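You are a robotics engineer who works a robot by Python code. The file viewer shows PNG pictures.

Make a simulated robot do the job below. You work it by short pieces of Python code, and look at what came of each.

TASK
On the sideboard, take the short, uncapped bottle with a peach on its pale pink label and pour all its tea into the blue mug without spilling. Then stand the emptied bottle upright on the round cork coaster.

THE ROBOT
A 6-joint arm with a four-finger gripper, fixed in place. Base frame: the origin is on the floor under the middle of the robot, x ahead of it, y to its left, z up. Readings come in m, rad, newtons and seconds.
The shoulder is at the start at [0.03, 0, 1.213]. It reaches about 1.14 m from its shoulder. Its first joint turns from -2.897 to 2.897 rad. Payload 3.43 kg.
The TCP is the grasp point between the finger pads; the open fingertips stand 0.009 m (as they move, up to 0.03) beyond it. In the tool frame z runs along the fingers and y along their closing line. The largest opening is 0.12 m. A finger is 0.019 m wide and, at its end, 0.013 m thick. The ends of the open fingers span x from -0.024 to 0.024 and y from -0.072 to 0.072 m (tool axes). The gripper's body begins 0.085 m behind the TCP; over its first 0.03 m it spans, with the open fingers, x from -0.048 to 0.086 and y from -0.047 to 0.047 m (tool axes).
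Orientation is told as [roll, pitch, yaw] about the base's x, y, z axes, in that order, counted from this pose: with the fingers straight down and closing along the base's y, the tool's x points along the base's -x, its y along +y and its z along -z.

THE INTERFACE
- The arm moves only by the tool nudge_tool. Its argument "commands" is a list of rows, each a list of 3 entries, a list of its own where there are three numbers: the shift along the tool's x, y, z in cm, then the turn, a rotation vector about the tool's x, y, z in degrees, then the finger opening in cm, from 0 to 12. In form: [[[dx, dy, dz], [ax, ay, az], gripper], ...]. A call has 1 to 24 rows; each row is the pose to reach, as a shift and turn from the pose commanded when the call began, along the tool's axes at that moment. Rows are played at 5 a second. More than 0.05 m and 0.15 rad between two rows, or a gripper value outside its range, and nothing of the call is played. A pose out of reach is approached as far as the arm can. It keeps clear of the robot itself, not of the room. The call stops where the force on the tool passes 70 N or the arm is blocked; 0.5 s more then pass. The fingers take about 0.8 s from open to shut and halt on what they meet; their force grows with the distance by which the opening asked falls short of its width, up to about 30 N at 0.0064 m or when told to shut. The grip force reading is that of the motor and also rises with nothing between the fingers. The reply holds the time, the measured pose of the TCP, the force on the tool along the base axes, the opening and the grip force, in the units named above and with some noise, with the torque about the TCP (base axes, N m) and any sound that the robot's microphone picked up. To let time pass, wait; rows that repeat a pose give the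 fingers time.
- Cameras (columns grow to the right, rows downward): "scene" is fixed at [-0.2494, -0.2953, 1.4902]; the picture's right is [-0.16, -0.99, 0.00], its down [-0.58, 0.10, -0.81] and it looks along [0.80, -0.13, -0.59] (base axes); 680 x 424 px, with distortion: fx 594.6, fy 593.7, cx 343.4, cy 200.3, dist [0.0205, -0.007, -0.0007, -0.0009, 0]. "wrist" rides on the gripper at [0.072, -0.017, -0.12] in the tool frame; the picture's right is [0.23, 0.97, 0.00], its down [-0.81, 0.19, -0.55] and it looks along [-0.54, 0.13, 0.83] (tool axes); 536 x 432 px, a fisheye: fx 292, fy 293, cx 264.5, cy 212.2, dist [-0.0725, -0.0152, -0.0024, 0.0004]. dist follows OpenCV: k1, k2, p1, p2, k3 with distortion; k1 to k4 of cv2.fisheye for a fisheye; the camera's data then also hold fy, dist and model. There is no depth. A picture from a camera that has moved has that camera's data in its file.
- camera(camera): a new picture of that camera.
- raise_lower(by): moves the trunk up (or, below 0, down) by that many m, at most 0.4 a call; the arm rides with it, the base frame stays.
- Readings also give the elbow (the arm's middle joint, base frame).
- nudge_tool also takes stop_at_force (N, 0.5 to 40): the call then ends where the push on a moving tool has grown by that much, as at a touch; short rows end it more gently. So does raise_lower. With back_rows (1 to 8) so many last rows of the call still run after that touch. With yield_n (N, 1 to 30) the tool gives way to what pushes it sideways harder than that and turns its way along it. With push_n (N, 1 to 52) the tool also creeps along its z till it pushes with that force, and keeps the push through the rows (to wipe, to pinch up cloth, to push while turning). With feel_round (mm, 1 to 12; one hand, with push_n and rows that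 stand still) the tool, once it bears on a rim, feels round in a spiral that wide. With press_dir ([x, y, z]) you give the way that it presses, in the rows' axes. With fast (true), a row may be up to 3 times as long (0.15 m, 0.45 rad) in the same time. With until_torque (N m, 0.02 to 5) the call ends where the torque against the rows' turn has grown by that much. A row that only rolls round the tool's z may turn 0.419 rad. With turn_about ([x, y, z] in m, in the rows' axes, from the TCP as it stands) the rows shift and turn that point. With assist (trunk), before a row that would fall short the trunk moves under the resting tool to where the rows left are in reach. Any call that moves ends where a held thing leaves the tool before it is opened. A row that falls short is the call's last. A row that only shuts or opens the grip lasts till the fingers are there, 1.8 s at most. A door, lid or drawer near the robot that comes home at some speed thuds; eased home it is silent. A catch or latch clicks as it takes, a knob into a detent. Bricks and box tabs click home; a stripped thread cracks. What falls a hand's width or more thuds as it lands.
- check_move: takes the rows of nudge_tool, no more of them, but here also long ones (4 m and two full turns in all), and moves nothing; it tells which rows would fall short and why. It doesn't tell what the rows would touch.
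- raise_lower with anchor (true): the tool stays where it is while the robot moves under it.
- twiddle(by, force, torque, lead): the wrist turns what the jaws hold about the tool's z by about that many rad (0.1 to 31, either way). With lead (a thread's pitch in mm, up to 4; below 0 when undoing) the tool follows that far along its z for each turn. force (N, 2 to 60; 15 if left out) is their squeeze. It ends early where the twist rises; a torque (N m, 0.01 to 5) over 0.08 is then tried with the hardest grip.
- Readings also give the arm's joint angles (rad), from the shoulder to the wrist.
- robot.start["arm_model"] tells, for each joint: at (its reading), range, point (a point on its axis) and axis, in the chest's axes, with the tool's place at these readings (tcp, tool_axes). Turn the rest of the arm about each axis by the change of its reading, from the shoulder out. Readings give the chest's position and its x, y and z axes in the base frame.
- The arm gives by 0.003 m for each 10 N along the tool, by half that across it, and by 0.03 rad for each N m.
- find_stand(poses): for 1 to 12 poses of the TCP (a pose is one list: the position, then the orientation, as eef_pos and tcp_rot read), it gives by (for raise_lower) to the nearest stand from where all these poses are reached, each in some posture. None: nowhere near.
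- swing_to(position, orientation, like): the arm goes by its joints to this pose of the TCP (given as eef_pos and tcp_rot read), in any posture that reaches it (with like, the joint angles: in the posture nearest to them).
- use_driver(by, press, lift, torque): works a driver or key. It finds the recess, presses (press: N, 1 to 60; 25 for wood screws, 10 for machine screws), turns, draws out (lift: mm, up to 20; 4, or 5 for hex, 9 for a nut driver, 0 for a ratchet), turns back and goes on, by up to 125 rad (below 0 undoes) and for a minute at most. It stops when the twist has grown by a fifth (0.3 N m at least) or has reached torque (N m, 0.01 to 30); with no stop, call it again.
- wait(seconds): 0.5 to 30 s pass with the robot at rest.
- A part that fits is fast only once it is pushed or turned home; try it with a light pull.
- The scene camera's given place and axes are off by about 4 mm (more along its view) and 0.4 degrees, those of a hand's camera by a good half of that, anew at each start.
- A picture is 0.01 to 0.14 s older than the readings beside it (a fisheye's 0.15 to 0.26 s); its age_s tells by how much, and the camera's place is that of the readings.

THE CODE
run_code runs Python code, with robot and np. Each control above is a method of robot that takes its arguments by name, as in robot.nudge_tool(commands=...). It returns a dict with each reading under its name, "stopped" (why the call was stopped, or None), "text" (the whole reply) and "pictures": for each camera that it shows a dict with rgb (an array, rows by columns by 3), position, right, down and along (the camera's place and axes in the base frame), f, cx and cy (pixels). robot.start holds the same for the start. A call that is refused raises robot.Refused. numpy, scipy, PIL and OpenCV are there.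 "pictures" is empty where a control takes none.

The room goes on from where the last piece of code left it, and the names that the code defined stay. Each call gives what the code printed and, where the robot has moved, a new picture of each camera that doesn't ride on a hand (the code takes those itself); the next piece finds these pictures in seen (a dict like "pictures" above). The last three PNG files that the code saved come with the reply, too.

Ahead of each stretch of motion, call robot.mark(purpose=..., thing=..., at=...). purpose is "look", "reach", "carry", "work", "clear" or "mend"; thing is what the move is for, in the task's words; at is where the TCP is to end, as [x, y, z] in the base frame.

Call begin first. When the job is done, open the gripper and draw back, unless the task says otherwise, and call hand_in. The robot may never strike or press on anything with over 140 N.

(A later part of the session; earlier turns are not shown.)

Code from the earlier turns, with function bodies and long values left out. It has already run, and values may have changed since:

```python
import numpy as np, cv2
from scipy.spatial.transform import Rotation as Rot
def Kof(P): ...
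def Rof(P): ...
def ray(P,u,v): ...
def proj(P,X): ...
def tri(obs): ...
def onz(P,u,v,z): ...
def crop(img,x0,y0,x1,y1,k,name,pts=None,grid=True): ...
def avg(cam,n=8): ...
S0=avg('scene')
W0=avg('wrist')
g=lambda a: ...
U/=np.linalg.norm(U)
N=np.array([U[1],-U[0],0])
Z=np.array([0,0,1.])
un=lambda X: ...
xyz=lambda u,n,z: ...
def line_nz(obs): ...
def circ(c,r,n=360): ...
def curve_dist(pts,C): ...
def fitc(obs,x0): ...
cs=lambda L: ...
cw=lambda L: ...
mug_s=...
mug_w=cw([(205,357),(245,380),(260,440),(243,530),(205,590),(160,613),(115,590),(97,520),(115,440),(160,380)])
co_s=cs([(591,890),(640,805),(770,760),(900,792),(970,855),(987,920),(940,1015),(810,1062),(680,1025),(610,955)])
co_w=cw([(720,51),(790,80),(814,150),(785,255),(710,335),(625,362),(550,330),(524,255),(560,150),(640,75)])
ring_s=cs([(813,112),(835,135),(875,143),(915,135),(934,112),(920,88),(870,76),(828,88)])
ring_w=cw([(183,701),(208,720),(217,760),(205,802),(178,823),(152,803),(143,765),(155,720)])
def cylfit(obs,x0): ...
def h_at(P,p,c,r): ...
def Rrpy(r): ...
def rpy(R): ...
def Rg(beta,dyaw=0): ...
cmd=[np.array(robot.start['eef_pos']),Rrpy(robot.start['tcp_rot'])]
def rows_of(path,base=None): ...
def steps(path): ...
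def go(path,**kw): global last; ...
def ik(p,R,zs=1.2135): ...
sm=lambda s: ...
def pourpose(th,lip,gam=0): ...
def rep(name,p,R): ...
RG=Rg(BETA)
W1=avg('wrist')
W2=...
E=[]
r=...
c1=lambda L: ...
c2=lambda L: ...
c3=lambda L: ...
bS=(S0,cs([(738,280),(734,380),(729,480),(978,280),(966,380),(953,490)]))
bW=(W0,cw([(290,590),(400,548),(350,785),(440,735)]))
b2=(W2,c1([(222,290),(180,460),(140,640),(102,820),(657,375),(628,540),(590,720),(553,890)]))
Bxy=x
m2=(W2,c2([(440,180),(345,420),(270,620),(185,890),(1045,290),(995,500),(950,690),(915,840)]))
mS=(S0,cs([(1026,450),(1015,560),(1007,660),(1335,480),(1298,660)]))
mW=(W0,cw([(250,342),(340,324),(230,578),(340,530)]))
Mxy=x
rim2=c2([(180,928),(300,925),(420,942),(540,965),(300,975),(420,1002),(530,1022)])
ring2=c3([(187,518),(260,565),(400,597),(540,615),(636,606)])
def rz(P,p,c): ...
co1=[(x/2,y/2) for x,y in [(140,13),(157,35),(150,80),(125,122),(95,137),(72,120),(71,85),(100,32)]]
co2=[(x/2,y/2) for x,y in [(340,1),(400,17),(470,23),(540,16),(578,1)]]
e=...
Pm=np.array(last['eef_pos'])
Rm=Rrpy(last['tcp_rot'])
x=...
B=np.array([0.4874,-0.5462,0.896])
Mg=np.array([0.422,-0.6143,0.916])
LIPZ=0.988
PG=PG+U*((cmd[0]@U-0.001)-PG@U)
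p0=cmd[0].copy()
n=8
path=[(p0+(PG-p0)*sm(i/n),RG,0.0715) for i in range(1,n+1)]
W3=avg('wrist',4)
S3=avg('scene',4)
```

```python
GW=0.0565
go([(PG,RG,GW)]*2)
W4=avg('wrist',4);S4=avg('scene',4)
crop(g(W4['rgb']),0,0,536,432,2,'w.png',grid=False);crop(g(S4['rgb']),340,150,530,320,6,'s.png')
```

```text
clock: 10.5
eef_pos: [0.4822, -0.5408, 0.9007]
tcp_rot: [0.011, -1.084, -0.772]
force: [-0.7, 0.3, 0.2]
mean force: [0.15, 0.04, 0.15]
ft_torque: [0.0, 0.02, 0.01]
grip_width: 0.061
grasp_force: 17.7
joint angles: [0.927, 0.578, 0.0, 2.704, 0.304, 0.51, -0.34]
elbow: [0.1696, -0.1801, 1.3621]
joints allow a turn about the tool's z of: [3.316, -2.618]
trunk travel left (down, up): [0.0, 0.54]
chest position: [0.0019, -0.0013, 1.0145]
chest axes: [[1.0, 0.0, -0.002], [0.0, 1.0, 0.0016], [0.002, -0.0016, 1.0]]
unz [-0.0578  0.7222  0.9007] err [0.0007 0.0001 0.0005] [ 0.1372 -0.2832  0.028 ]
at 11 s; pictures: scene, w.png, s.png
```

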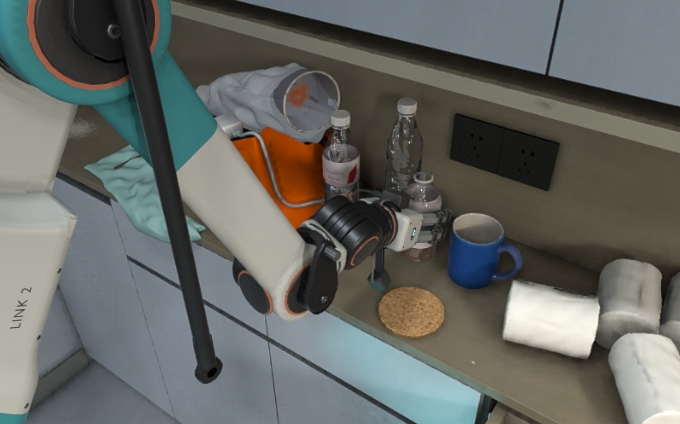

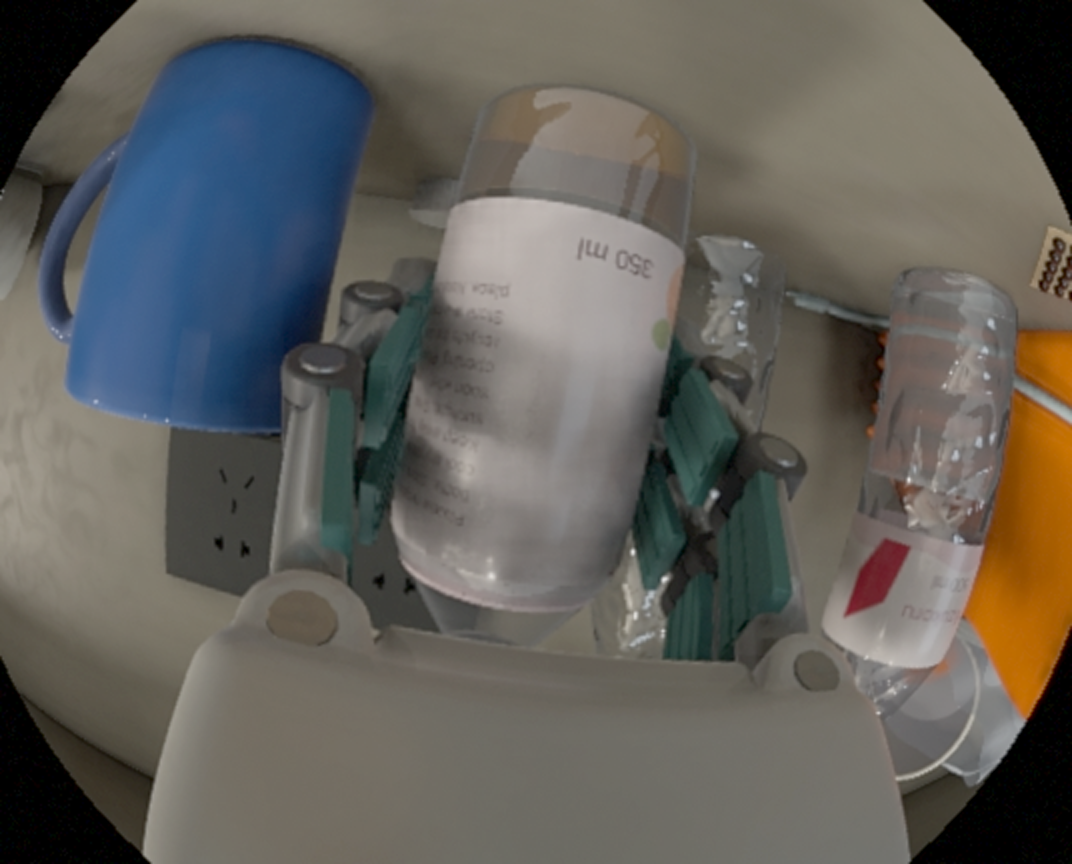

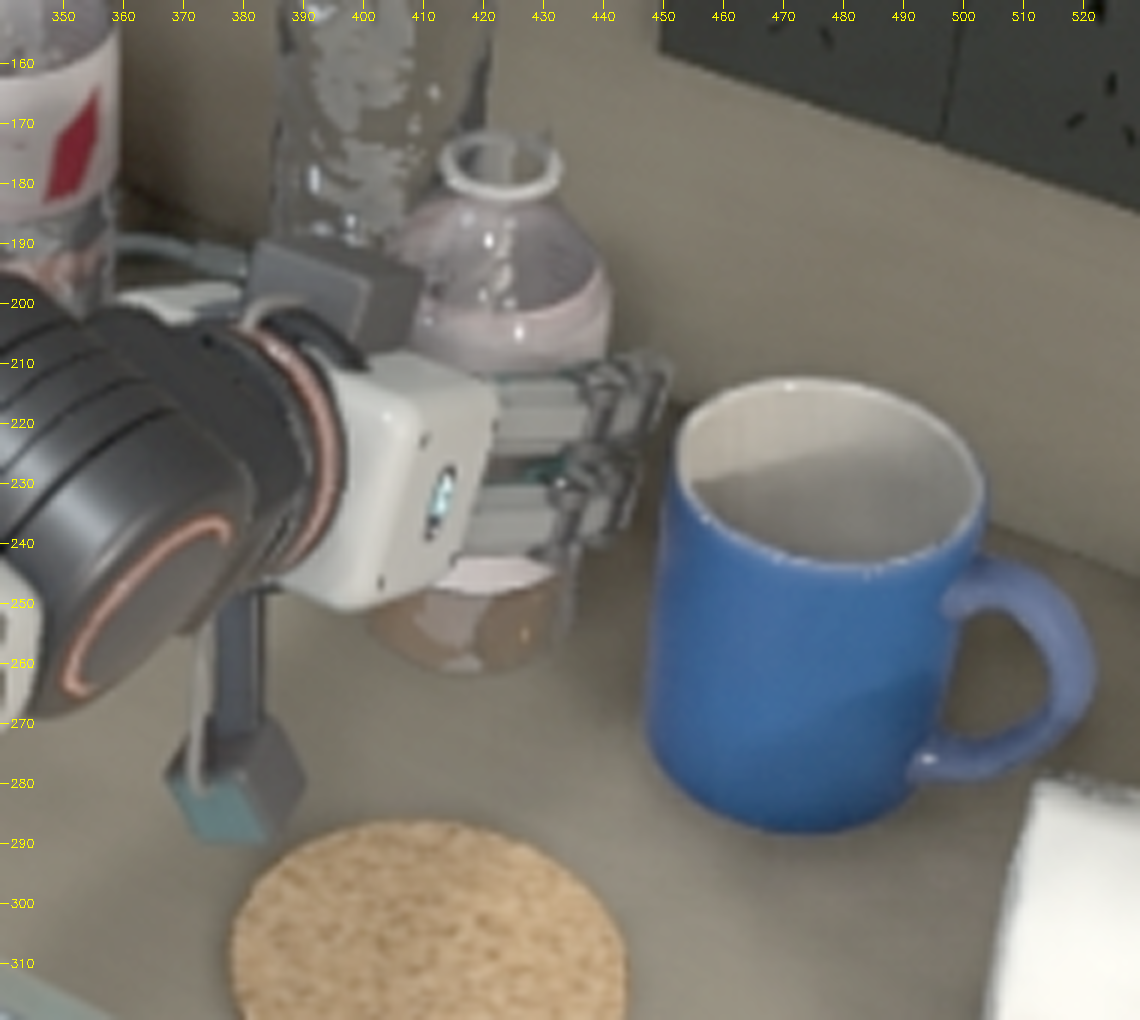

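```python
x,e=cylfit([(S0,[(385.5,180),(385,195),(421,150)]),(W2,[(287,225),(359,120),(357,140)])],[.615,-.543,.03]);print('clear bottle',un(np.r_[x[:2],0]),x[2],e);CB=x
x,e=cylfit([(S0,[(322.5,165),(324.5,205),(359.5,165),(358.5,205)]),(W2,[(396,140),(391,185),(449,135),(444,185)])],[.61,-.43,.03]);print('red bottle',un(np.r_[x[:2],0]),x[2],e);RB=x
Bc=B+0.003*U;ZT=0.821
prof=[(ZT,.029),(ZT+.005,.031),(.86,.0311),(.9,.0311),(.92,.0311),(.936,.0305),(.9436,.0275),(.954,.02),(.9635,.014),(.9724,.016),(.988,.0125)]
BP=np.vstack([circ([Bc[0],Bc[1],z],r,24) for z,r in prof]);BPt=(BP-PG)@RG
HP=np.array([[x,s*y,z] for x in(-.024,0,.024) for s in(-1,1) for y,z in[(.044,.028),(.044,.01),(.048,-.005),(.05,-.035),(.05,-.06),(.047,-.085)]]+[[x,y,z] for x in(-.055,-.02,.03) for y in(-.05,0,.05) for z in(-.085,-.115,-.15,-.2)]+[[x,y,z] for x in(.06,.1) for y in(-.04,0) for z in(-.1,-.14)])
LIP=Bc+Z*(LIPZ-Bc[2])-U*0.0115
def Tof(th,gam): return Rot.from_euler('z',gam,degrees=True).as_matrix()@Rot.from_rotvec(N*np.radians(th)).as_matrix()
def by_lip(th,lip,gam): T=Tof(th,gam);return lip+T@(PG-LIP),T@RG
def by_c(th,c,gam): T=Tof(th,gam);return c+T@(PG-Bc),T@RG
def dcyl(P,c,r,top):
    a=np.linalg.norm(P[:,:2]-c[:2],axis=1)-r;b=P[:,2]-top
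    return np.where((a>0)&(b>0),np.hypot(a,b),np.maximum(a,b)).min()
def clear(p,R):
    b=p+BPt@R.T;h=p+HP@R.T;a=np.vstack([b,h])
    return np.array([dcyl(b,Mg,.0395,.916),dcyl(h,Mg,.0395,.916),dcyl(a,CB,.033,1.06),dcyl(a,RB,.033,1.06),b[:,2].min()-ZT,h[:,2].min()-ZT])
GAM=6;D=Tof(0,GAM)@(-U)
def lipat(th): return Mg-D*np.interp(th,[85,105,140],[.009,.008,.002])+Z*np.interp(th,[85,100,140],[.024,.018,.016])
TH1=84
p1,R1=by_lip(TH1,lipat(TH1),GAM);C1=p1+Tof(TH1,GAM)@(Bc-PG);print(un(Bc),un(C1))
n=19;path=[]
for i in range(1,n+1):
    t=i/n;sl=sm(min(1,t/0.6));sr=sm(np.clip((t-0.10)/0.9,0,1))
    c=Bc+(C1-Bc)*np.array([sl,sl,0])+Z*(C1[2]-Bc[2])*sl+U*0.006*np.sin(np.pi*t)+Z*0.006*np.sin(np.pi*t)
    p,R=by_c(TH1*sr,c,GAM*sr);path.append((p,R,GW));print(round(TH1*sr),un(p),clear(p,R).round(3),ik(p,R,1.0135)[0].round(2))
print(steps(path),robot.check_move(commands=rows_of(path))['text']);path1=path
chk=[]
for th in(84,90,100,110,120,130,140,145):
    p,R=by_lip(th,lipat(th),GAM);chk.append((p,R,GW));print(th,un(p),clear(p,R).round(3),ik(p,R,1.0135)[0].round(2))
print(robot.check_move(commands=rows_of(path[::2]+chk))['text'])
```

```text
clear bottle [0.0205 0.8012 0.    ] 0.028779236566043788 [ 0.0001 -0.0003 -0.0001  0.0001 -0.0005  0.0007]
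red bottle [0.1264 0.767  0.    ] 0.0329746259405442 [ 0.0013 -0.0006 -0.0007 -0.0011  0.002  -0.0002 -0.0004 -0.0004]
[-0.0551  0.7297  0.896 ] [-0.0514  0.7189  0.9418]
0 [-0.0573  0.7216  0.9022] [0.028 0.009 0.022 0.107 0.002 0.04 ] [ 0.92  0.57  2.12  0.29  0.51 -0.33]
0 [-0.0561  0.7209  0.9059] [0.029 0.011 0.022 0.106 0.006 0.044] [ 0.92  0.56  2.13  0.28  0.51 -0.32]
1 [-0.055   0.7199  0.9109] [0.03  0.012 0.022 0.105 0.01  0.048] [ 0.92  0.55  2.13  0.31  0.51 -0.33]
3 [-0.0539  0.7187  0.9167] [0.031 0.013 0.023 0.104 0.015 0.052] [ 0.93  0.53  2.13  0.37  0.53 -0.35]
7 [-0.053   0.7174  0.9229] [0.033 0.015 0.024 0.103 0.02  0.056] [ 0.95  0.52  2.13  0.45  0.55 -0.38]
12 [-0.0523  0.716   0.9292] [0.035 0.017 0.026 0.101 0.025 0.059] [ 0.97  0.51  2.12  0.56  0.57 -0.4 ]
18 [-0.0517  0.7146  0.9351] [0.037 0.019 0.028 0.096 0.031 0.062] [ 0.99  0.51  2.12  0.68  0.61 -0.43]
24 [-0.0513  0.7134  0.9403] [0.039 0.021 0.026 0.09  0.037 0.065] [ 1.02  0.51  2.11  0.8   0.66 -0.43]
31 [-0.0511  0.7124  0.9445] [0.041 0.023 0.024 0.084 0.042 0.067] [ 1.05  0.52  2.1   0.91  0.71 -0.43]
39 [-0.0511  0.7116  0.9471] [0.041 0.022 0.023 0.078 0.048 0.069] [ 1.07  0.54  2.09  1.01  0.76 -0.41]
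46 [-0.0513  0.7113  0.948 ] [0.039 0.019 0.023 0.074 0.054 0.07 ] [ 1.1   0.57  2.08  1.11  0.81 -0.37]
53 [-0.0517  0.7113  0.9472] [0.035 0.016 0.023 0.071 0.058 0.069] [ 1.12  0.6   2.06  1.19  0.86 -0.33]
60 [-0.0522  0.7114  0.9461] [0.03  0.015 0.023 0.069 0.063 0.07 ] [ 1.13  0.64  2.05  1.27  0.9  -0.28]
67 [-0.0528  0.7114  0.9449] [0.025 0.016 0.024 0.068 0.069 0.07 ] [ 1.15  0.67  2.03  1.34  0.93 -0.22]
72 [-0.0534  0.7114  0.9437] [0.022 0.018 0.024 0.068 0.074 0.07 ] [ 1.16  0.71  2.02  1.4   0.96 -0.17]
77 [-0.0541  0.7114  0.9424] [0.018 0.018 0.025 0.068 0.078 0.07 ] [ 1.16  0.74  2.01  1.44  0.98 -0.13]
81 [-0.0549  0.7114  0.9412] [0.015 0.018 0.025 0.069 0.081 0.07 ] [ 1.17  0.76  2.    1.48  0.99 -0.09]
83 [-0.0558  0.7115  0.9401] [0.014 0.018 0.026 0.07  0.083 0.069] [ 1.17  0.77  1.99  1.5   1.   -0.07]
84 [-0.0567  0.7115  0.939 ] [0.012 0.018 0.026 0.071 0.083 0.068] [ 1.17  0.78  1.99  1.51  1.   -0.06]
(np.float64(0.006473827350541925), 0.12877902628571836) every row is in reach
84 [-0.0567  0.7115  0.939 ] [0.012 0.018 0.026 0.071 0.083 0.068] [ 1.17  0.78  1.99  1.51  1.   -0.06]
90 [-0.0574  0.7115  0.9462] [0.014 0.018 0.026 0.072 0.097 0.075] [ 1.17  0.79  1.99  1.57  1.01 -0.  ]
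100 [-0.0606  0.7119  0.9573] [0.016 0.02  0.025 0.075 0.103 0.062] [1.18 0.82 1.98 1.67 1.   0.1 ]
110 [-0.067   0.7125  0.9712] [0.017 0.021 0.026 0.083 0.112 0.055] [1.18 0.83 1.98 1.76 0.99 0.2 ]
120 [-0.0764  0.7135  0.984 ] [0.016 0.023 0.03  0.094 0.111 0.048] [1.18 0.84 1.97 1.86 0.97 0.31]
130 [-0.088   0.7147  0.9952] [0.016 0.025 0.038 0.11  0.111 0.044] [1.18 0.85 1.97 1.95 0.95 0.41]
140 [-0.1015  0.7162  1.0045] [0.015 0.027 0.05  0.129 0.11  0.042] [1.18 0.87 1.97 2.04 0.91 0.51]
145 [-0.108   0.7168  1.0086] [0.015 0.027 0.058 0.139 0.11  0.042] [1.18 0.87 1.97 2.09 0.89 0.55]
every row is in reach
at 11 s; pictures: scene
```

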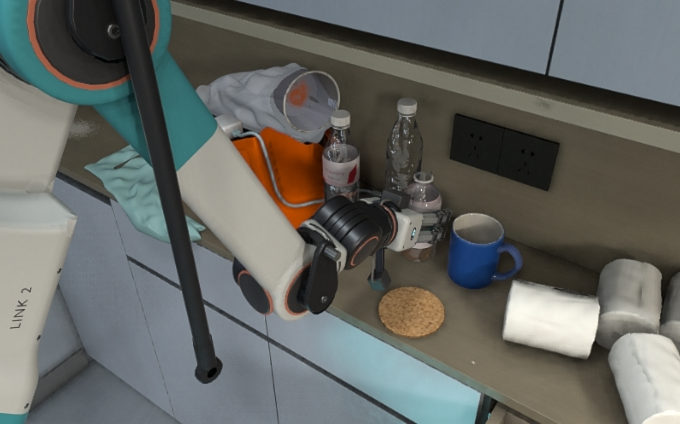

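```python
robot.mark(purpose='carry',thing='short uncapped bottle of tea, to the blue mug',at=path1[-1][0].tolist())
go(path1)
def show(th=None):
    global Wn,Sn
    Wn=avg('wrist',3);Sn=avg('scene',4)
    p,R=cmd;T=R@RG.T
    ring=p+(circ([Bc[0],Bc[1],.9724],.016,16)-PG)@T.T;lip=p+(circ([Bc[0],Bc[1],.988],.0125,16)-PG)@T.T
    crop(g(Wn['rgb']),0,0,536,432,2,'w.png',grid=False)
    crop(g(Sn['rgb']),400,140,530,295,8,'s.png',pts=np.vstack([proj(Sn,ring),proj(Sn,lip),proj(Sn,circ(Mg,.0395,16))]))
show()
```

```text
clock: 14.6
eef_pos: [0.4747, -0.5324, 0.939]
tcp_rot: [1.523, -0.091, -1.742]
force: [-0.6, -0.5, -0.5]
ft_torque: [-0.01, 0.0, -0.02]
grip_width: 0.061
grasp_force: 17.2
joint angles: [1.175, 0.775, 0.0, 2.773, 1.515, 1.002, -0.063]
elbow: [0.1431, -0.2687, 1.3123]
joints allow a turn about the tool's z of: [2.967, -2.793]
trunk travel left (down, up): [0.0, 0.54]
chest position: [0.0022, -0.002, 1.0131]
chest axes: [[1.0, 0.0, -0.0018], [0.0, 1.0, 0.0021], [0.0018, -0.0021, 1.0]]
unz [-0.0569  0.711   0.939 ] err [-0.0004  0.0002 -0.    ] [ 0.066  -0.0985 -0.2284]
at 15 s; pictures: scene, w.png, s.png
```

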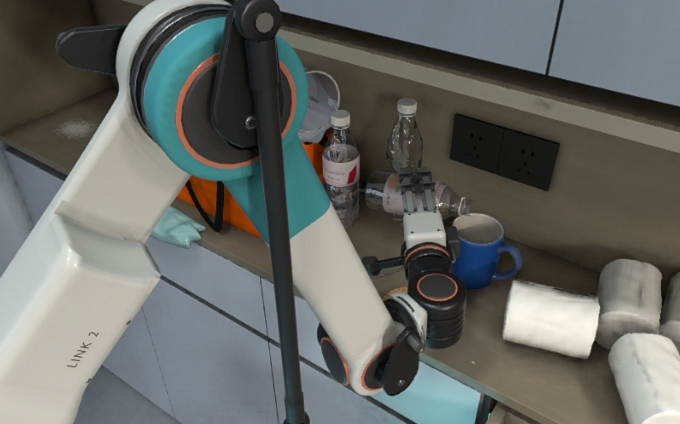

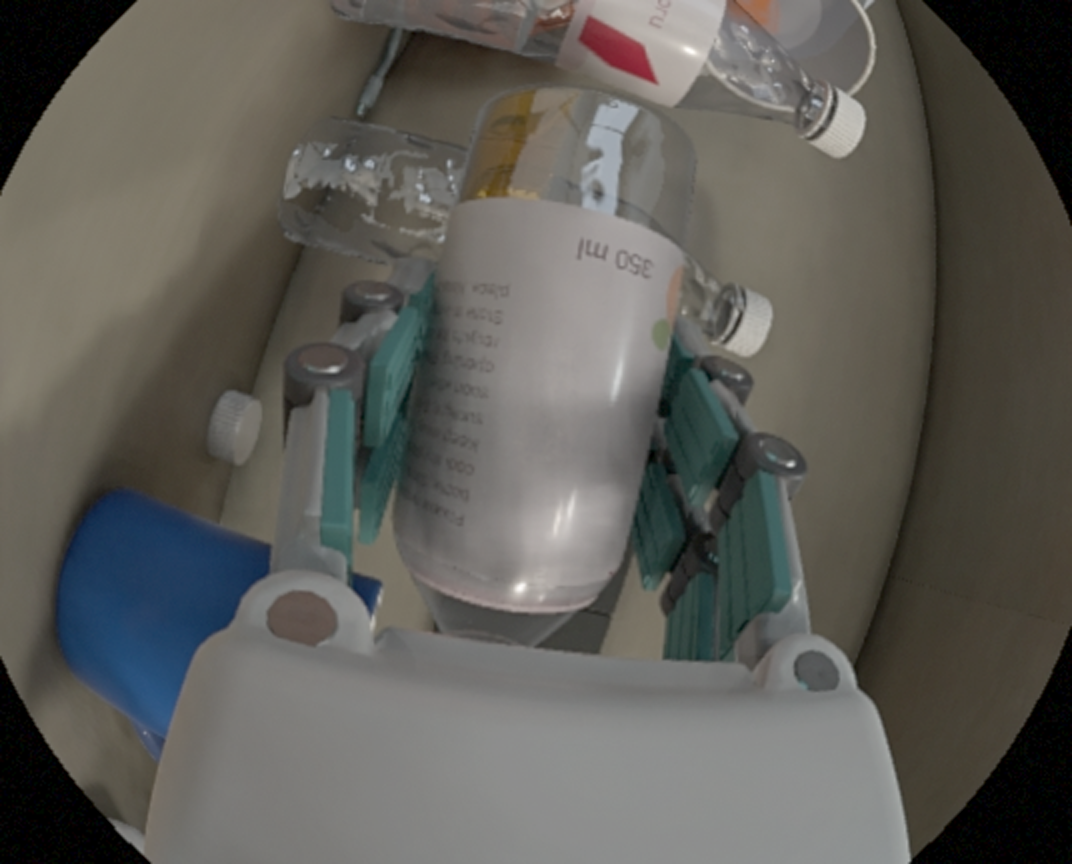

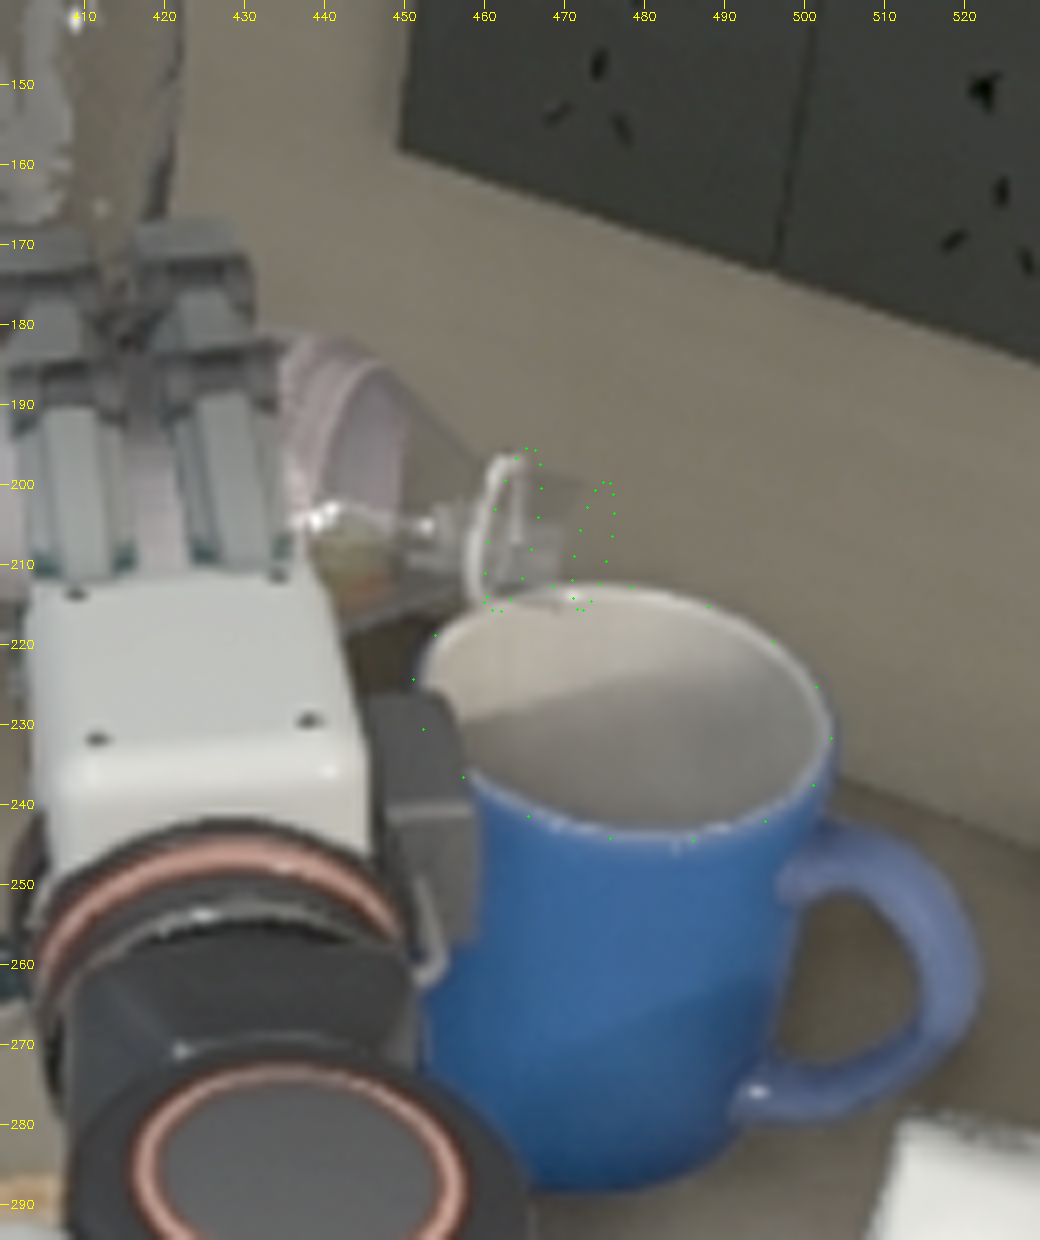

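```python
def pp(th):
    p,R=by_lip(th,lipat(th)+D*np.interp(th,[84,89],[0,.003]),GAM);return p,R,GW
ths=np.linspace(84,104,25)[1:]
robot.mark(purpose='work',thing='pour the tea into the blue mug',at=pp(140)[0].tolist())
go([pp(t) for t in ths])
show()
```

```text
clock: 19.9
eef_pos: [0.4692, -0.539, 0.9637]
tcp_rot: [1.688, 0.218, -1.728]
force: [0.2, 0.0, -0.3]
ft_torque: [0.02, -0.01, 0.0]
grip_width: 0.061
grasp_force: 17.0
joint angles: [1.185, 0.817, 0.0, 2.796, 1.709, 1.007, 0.143]
elbow: [0.1431, -0.2812, 1.2965]
joints allow a turn about the tool's z of: [2.793, -3.142]
trunk travel left (down, up): [0.0, 0.54]
chest position: [0.0021, -0.002, 1.0131]
chest axes: [[1.0, 0.0, -0.0017], [0.0, 1.0, 0.0021], [0.0017, -0.0021, 1.0]]
unz [-0.0655  0.7116  0.9637] err [-0.0005  0.0006  0.0007] [ 0.1489 -0.0622 -0.0341]
at 23 s; pictures: scene, w.png, s.png
```

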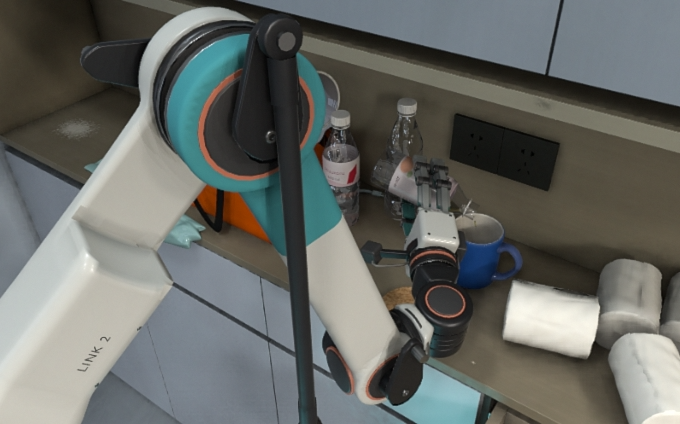

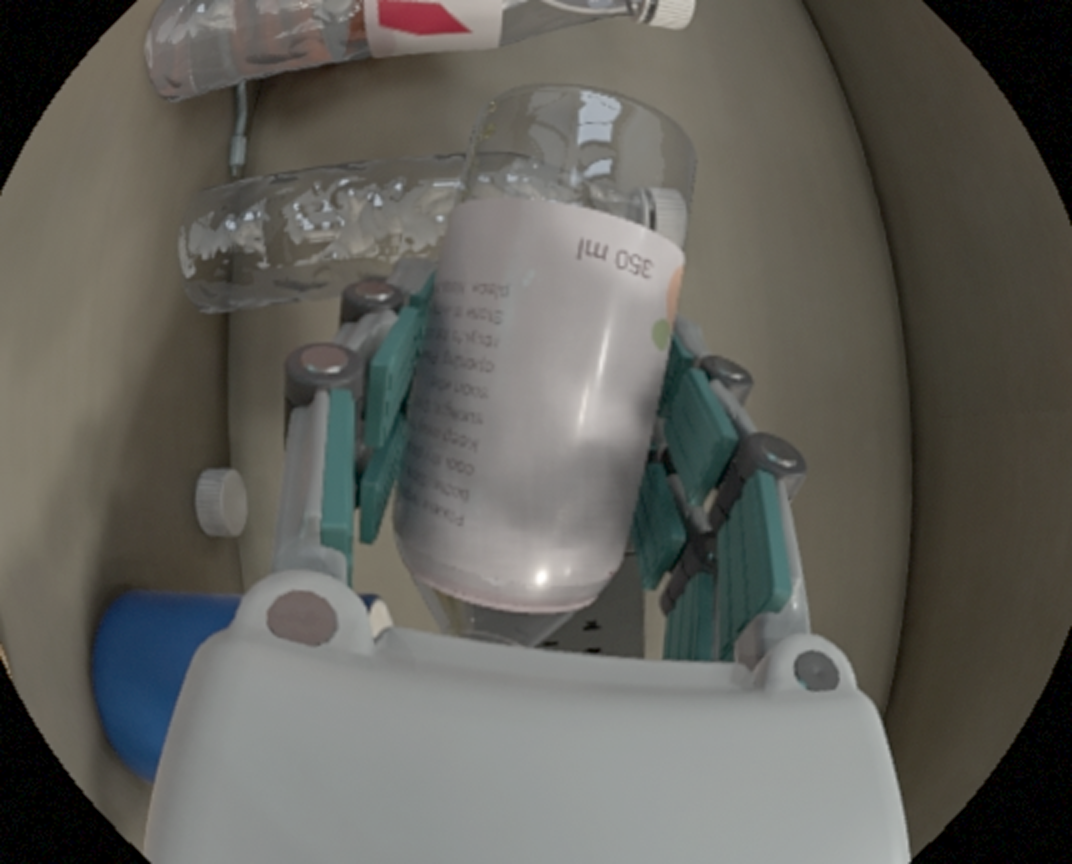

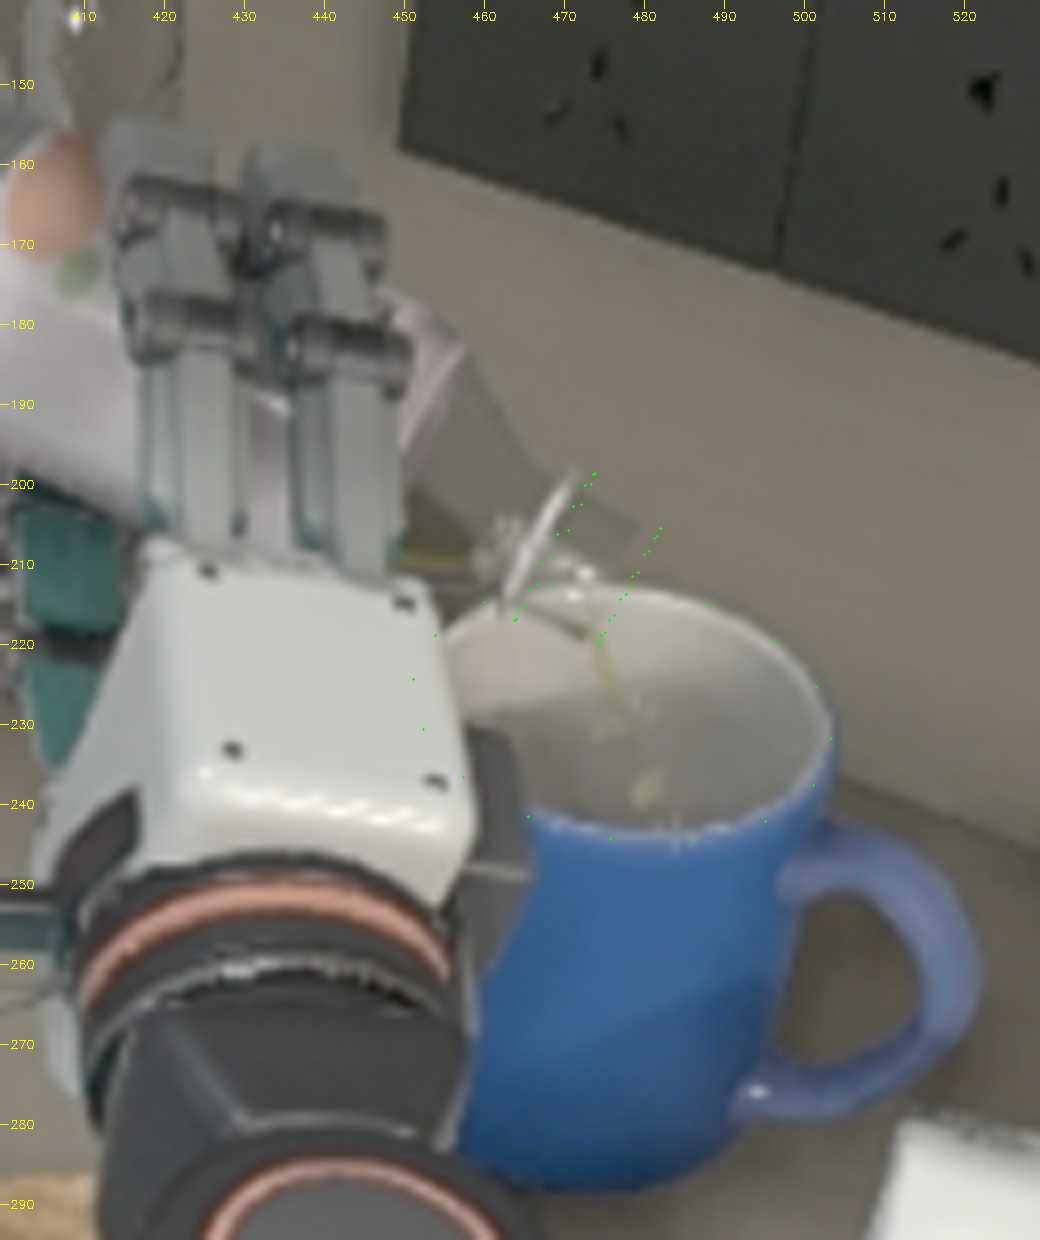

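```python
n=18;ths=[104+34*sm(i/n) for i in range(1,n+1)]
go([pp(t) for t in ths])
r=robot.wait(seconds=2);print(r['text'])
show()
```

```text
clock: 29.0
eef_pos: [0.4468, -0.5682, 1.0038]
tcp_rot: [2.052, 0.713, -1.56]
force: [0.2, 0.2, 0.0]
ft_torque: [-0.01, -0.01, -0.02]
grip_width: 0.061
grasp_force: 16.3
joint angles: [1.189, 0.859, 0.0, 2.827, 2.026, 0.925, 0.485]
elbow: [0.1491, -0.2909, 1.2878]
joints allow a turn about the tool's z of: [2.443, -3.491]
trunk travel left (down, up): [0.0, 0.54]
chest position: [0.002, -0.002, 1.0131]
chest axes: [[1.0, 0.0, -0.0016], [0.0, 1.0, 0.0021], [0.0016, -0.0021, 1.0]]
unz [-0.1021  0.7156  1.0038] err [-0.0007  0.0001  0.001 ] [-0.1553 -0.0271 -0.1713]
clock: 31.3
eef_pos: [0.4469, -0.5683, 1.0036]
tcp_rot: [2.05, 0.713, -1.56]
force: [-0.6, 0.1, 0.1]
mean force: [-0.13, 0.06, -0.18]
ft_torque: [0.0, 0.02, 0.01]
grip_width: 0.061
grasp_force: 16.6
joint angles: [1.189, 0.859, 0.0, 2.827, 2.025, 0.925, 0.485]
elbow: [0.1491, -0.2909, 1.2878]
trunk travel left (down, up): [0.0, 0.54]
chest position: [0.0021, -0.002, 1.0131]
chest axes: [[1.0, 0.0, -0.0016], [0.0, 1.0, 0.0022], [0.0016, -0.0022, 1.0]]
at 31 s; pictures: scene, w.png, s.png
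```

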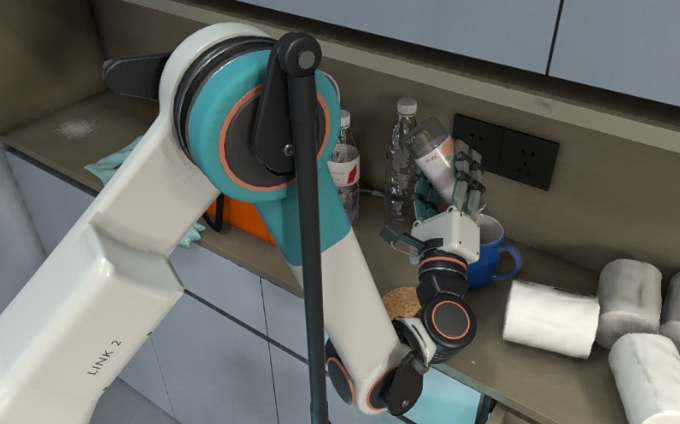

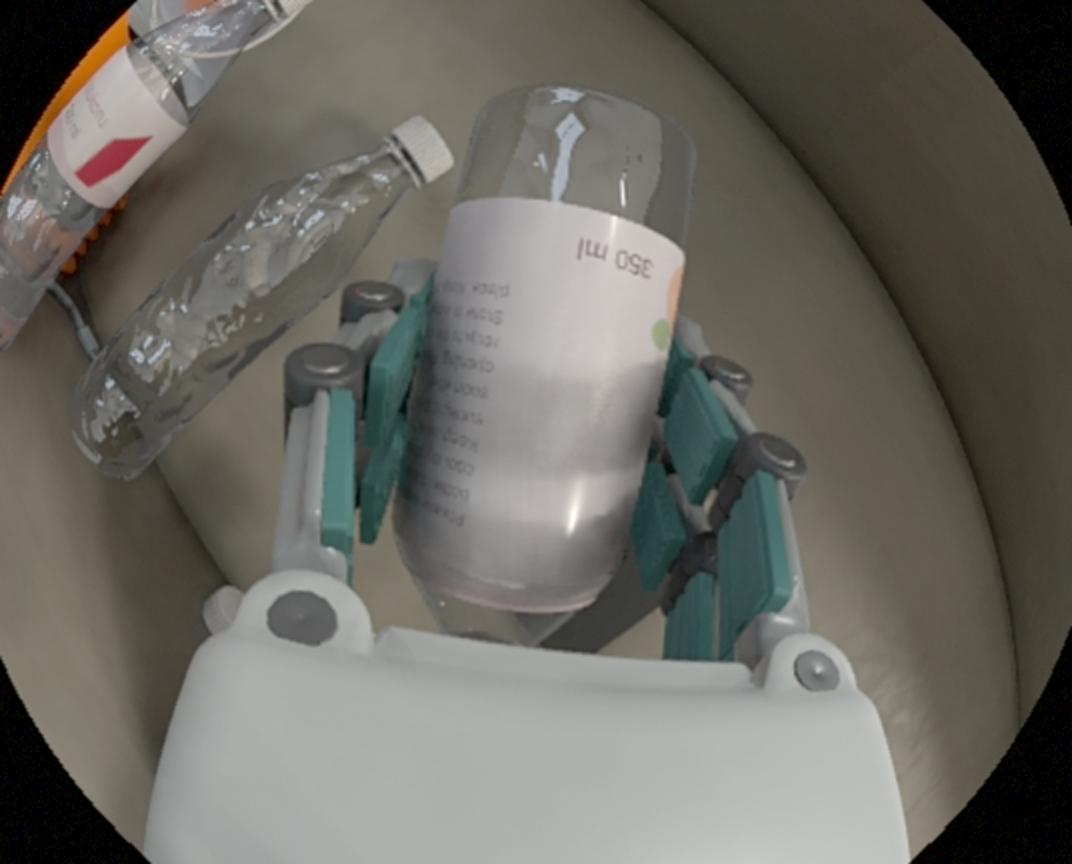

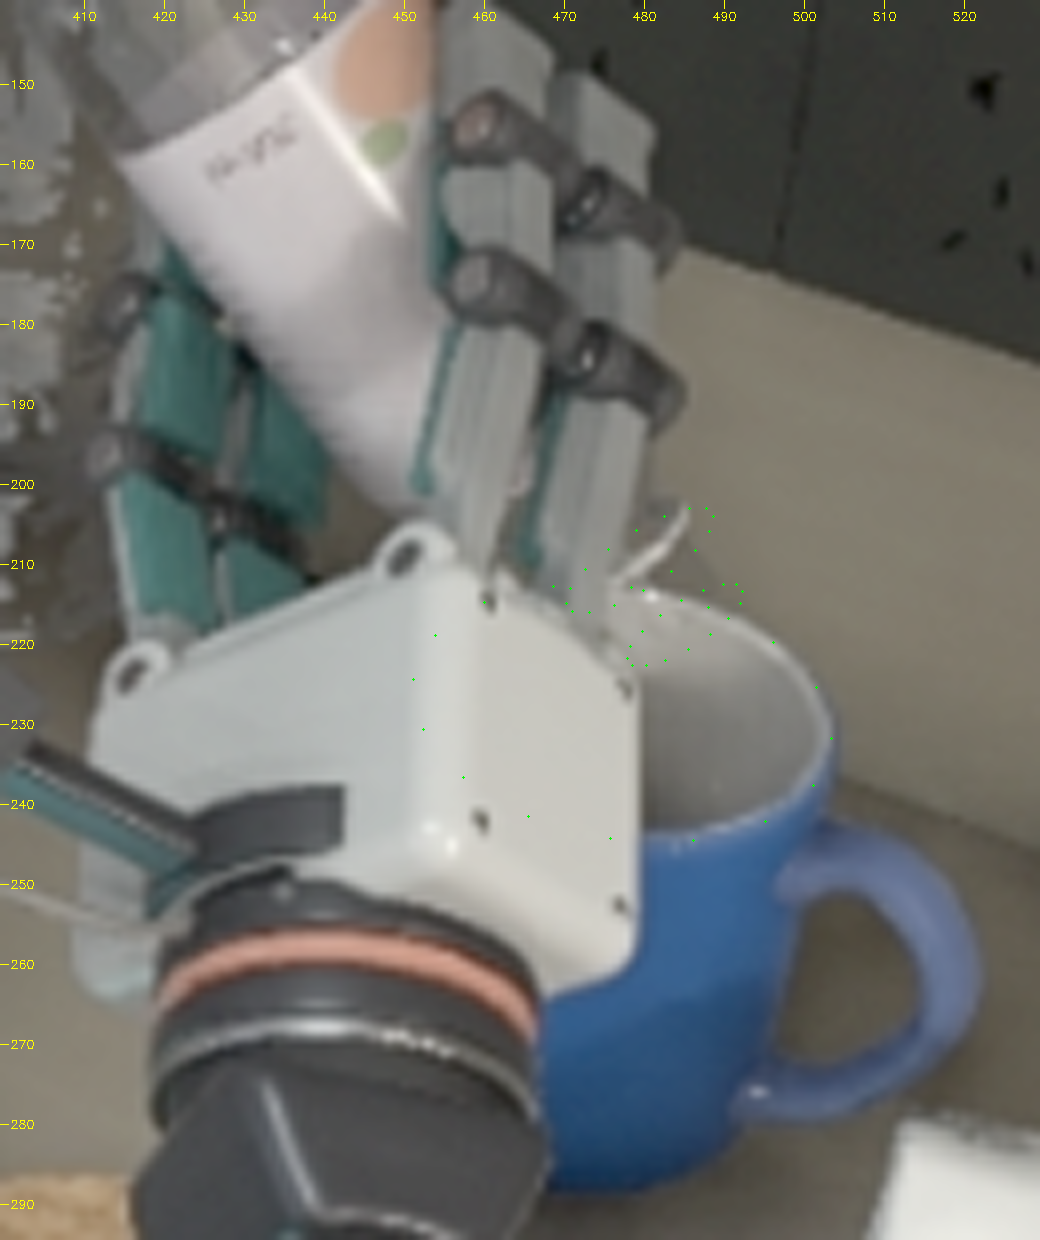

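```python
Wa=avg('wrist',8);Sa=avg('scene',8)
crop(g(Wa['rgb']),190,265,310,330,10,'w.png')
crop(g(Sa['rgb']),455,190,510,250,14,'s.png')
print(robot.camera(camera='scene')['text'])
```

```text
taken
at 31 s; pictures: w.png, s.png
```

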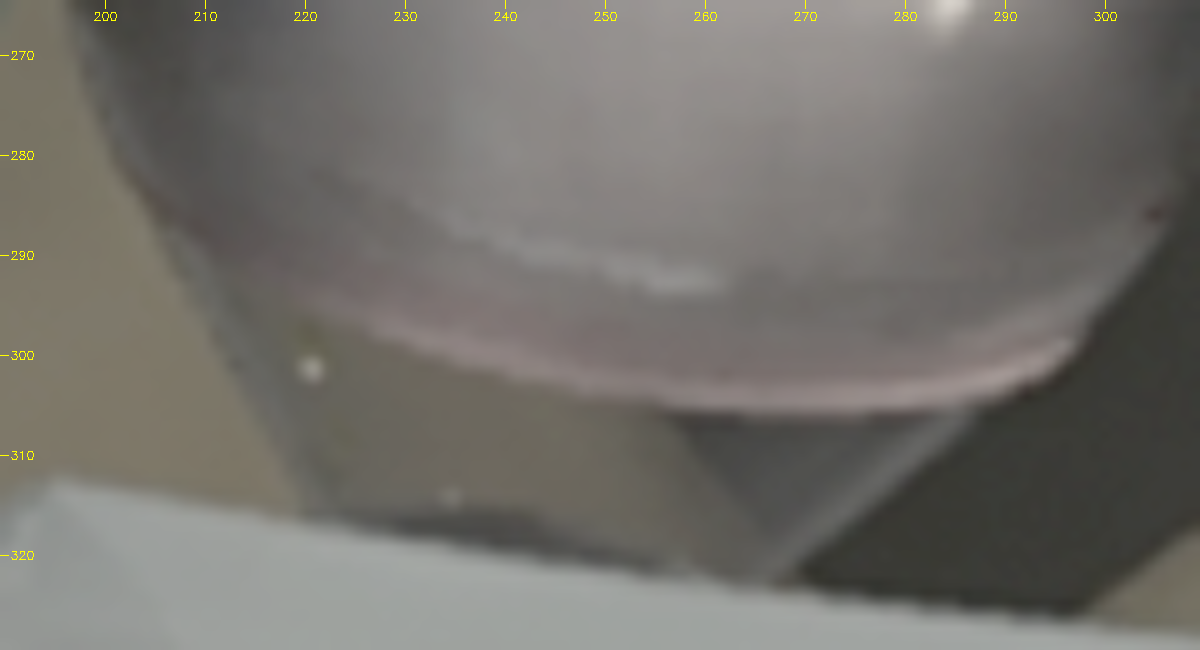

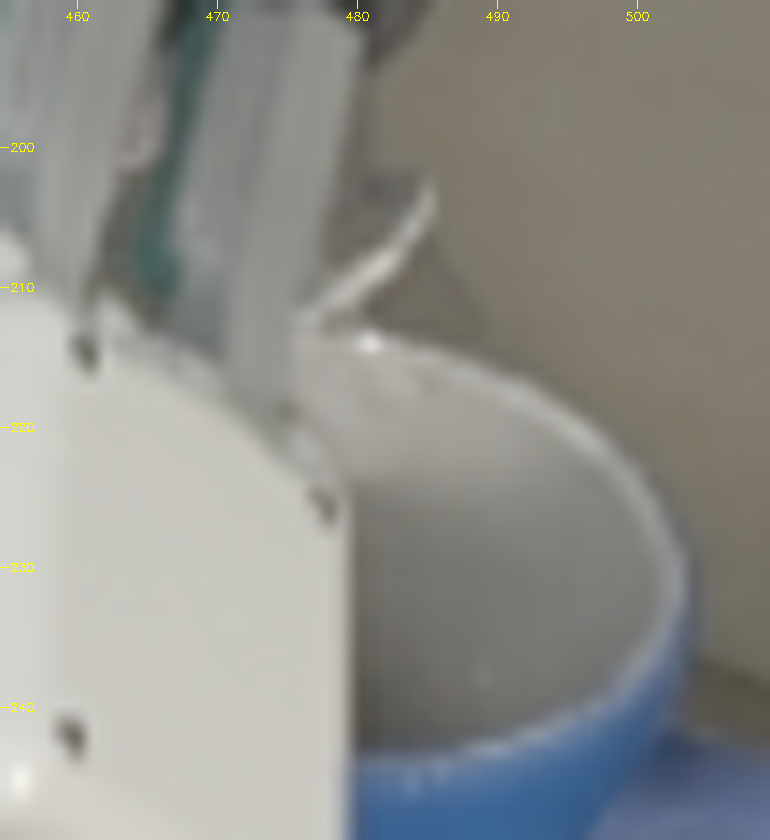

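```python
def lipat(th): return Mg-D*np.interp(th,[85,105,140,160],[.009,.008,.002,.006])+Z*np.interp(th,[85,100,140,160],[.024,.018,.016,.016])
n=8;path=[pp(138+20*sm(i/n)) for i in range(1,n+1)]
for p,R,_ in path: q=ik(p,R,1.0131)[0];print(un(p),clear(p,R).round(3),q.round(2),round(q[1]+q[2],3))
c=robot.check_move(commands=rows_of(path))['text'];print(c)
if c.startswith('every') and min(clear(p,R).min() for p,R,_ in path)>0.01:
    robot.mark(purpose='work',thing='pour the last of the tea into the blue mug',at=path[-1][0].tolist())
    go(path);robot.wait(seconds=2);show()
    crop(g(Wn['rgb']),190,265,310,330,10,'w2.png')
```

```text
[-0.1029  0.7163  1.0036] [0.015 0.025 0.05  0.13  0.11  0.042] [1.19 0.87 1.96 2.03 0.92 0.5 ] 2.827
[-0.1057  0.7166  1.0055] [0.015 0.026 0.054 0.134 0.11  0.042] [1.18 0.87 1.96 2.05 0.91 0.52] 2.829
[-0.1092  0.717   1.0081] [0.015 0.027 0.058 0.14  0.11  0.042] [1.18 0.87 1.96 2.08 0.89 0.55] 2.833
[-0.1134  0.7174  1.0108] [0.015 0.027 0.064 0.147 0.11  0.042] [1.18 0.87 1.96 2.12 0.87 0.58] 2.838
[-0.1178  0.7179  1.0132] [0.016 0.026 0.07  0.155 0.111 0.043] [1.18 0.88 1.97 2.15 0.85 0.62] 2.842
[-0.1217  0.7183  1.015 ] [0.016 0.026 0.076 0.162 0.111 0.044] [1.17 0.88 1.97 2.18 0.84 0.64] 2.846
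[-0.1246  0.7186  1.0161] [0.016 0.026 0.081 0.167 0.111 0.044] [1.17 0.88 1.97 2.2  0.82 0.66] 2.849
[-0.1256  0.7187  1.0165] [0.016 0.026 0.083 0.168 0.111 0.045] [1.17 0.88 1.97 2.21 0.82 0.67] 2.85
every row is in reach
clock: 33.1
eef_pos: [0.4313, -0.5858, 1.0168]
tcp_rot: [2.436, 0.954, -1.263]
force: [-0.2, 0.1, -0.2]
ft_torque: [0.01, 0.02, 0.02]
grip_width: 0.061
grasp_force: 16.9
joint angles: [1.175, 0.878, 0.0, 2.855, 2.215, 0.829, 0.67]
elbow: [0.1531, -0.2951, 1.2815]
joints allow a turn about the tool's z of: [2.269, -3.665]
trunk travel left (down, up): [0.0, 0.54]
chest position: [0.0021, -0.002, 1.0131]
chest axes: [[1.0, 0.0, -0.0016], [0.0, 1.0, 0.0022], [0.0016, -0.0022, 1.0]]
unz [-0.1255  0.7165  1.0168] err [-0.0014  0.0016  0.0003] [-0.2274 -0.245   0.2698]
at 35 s; pictures: scene, w.png, s.png, w2.png
```

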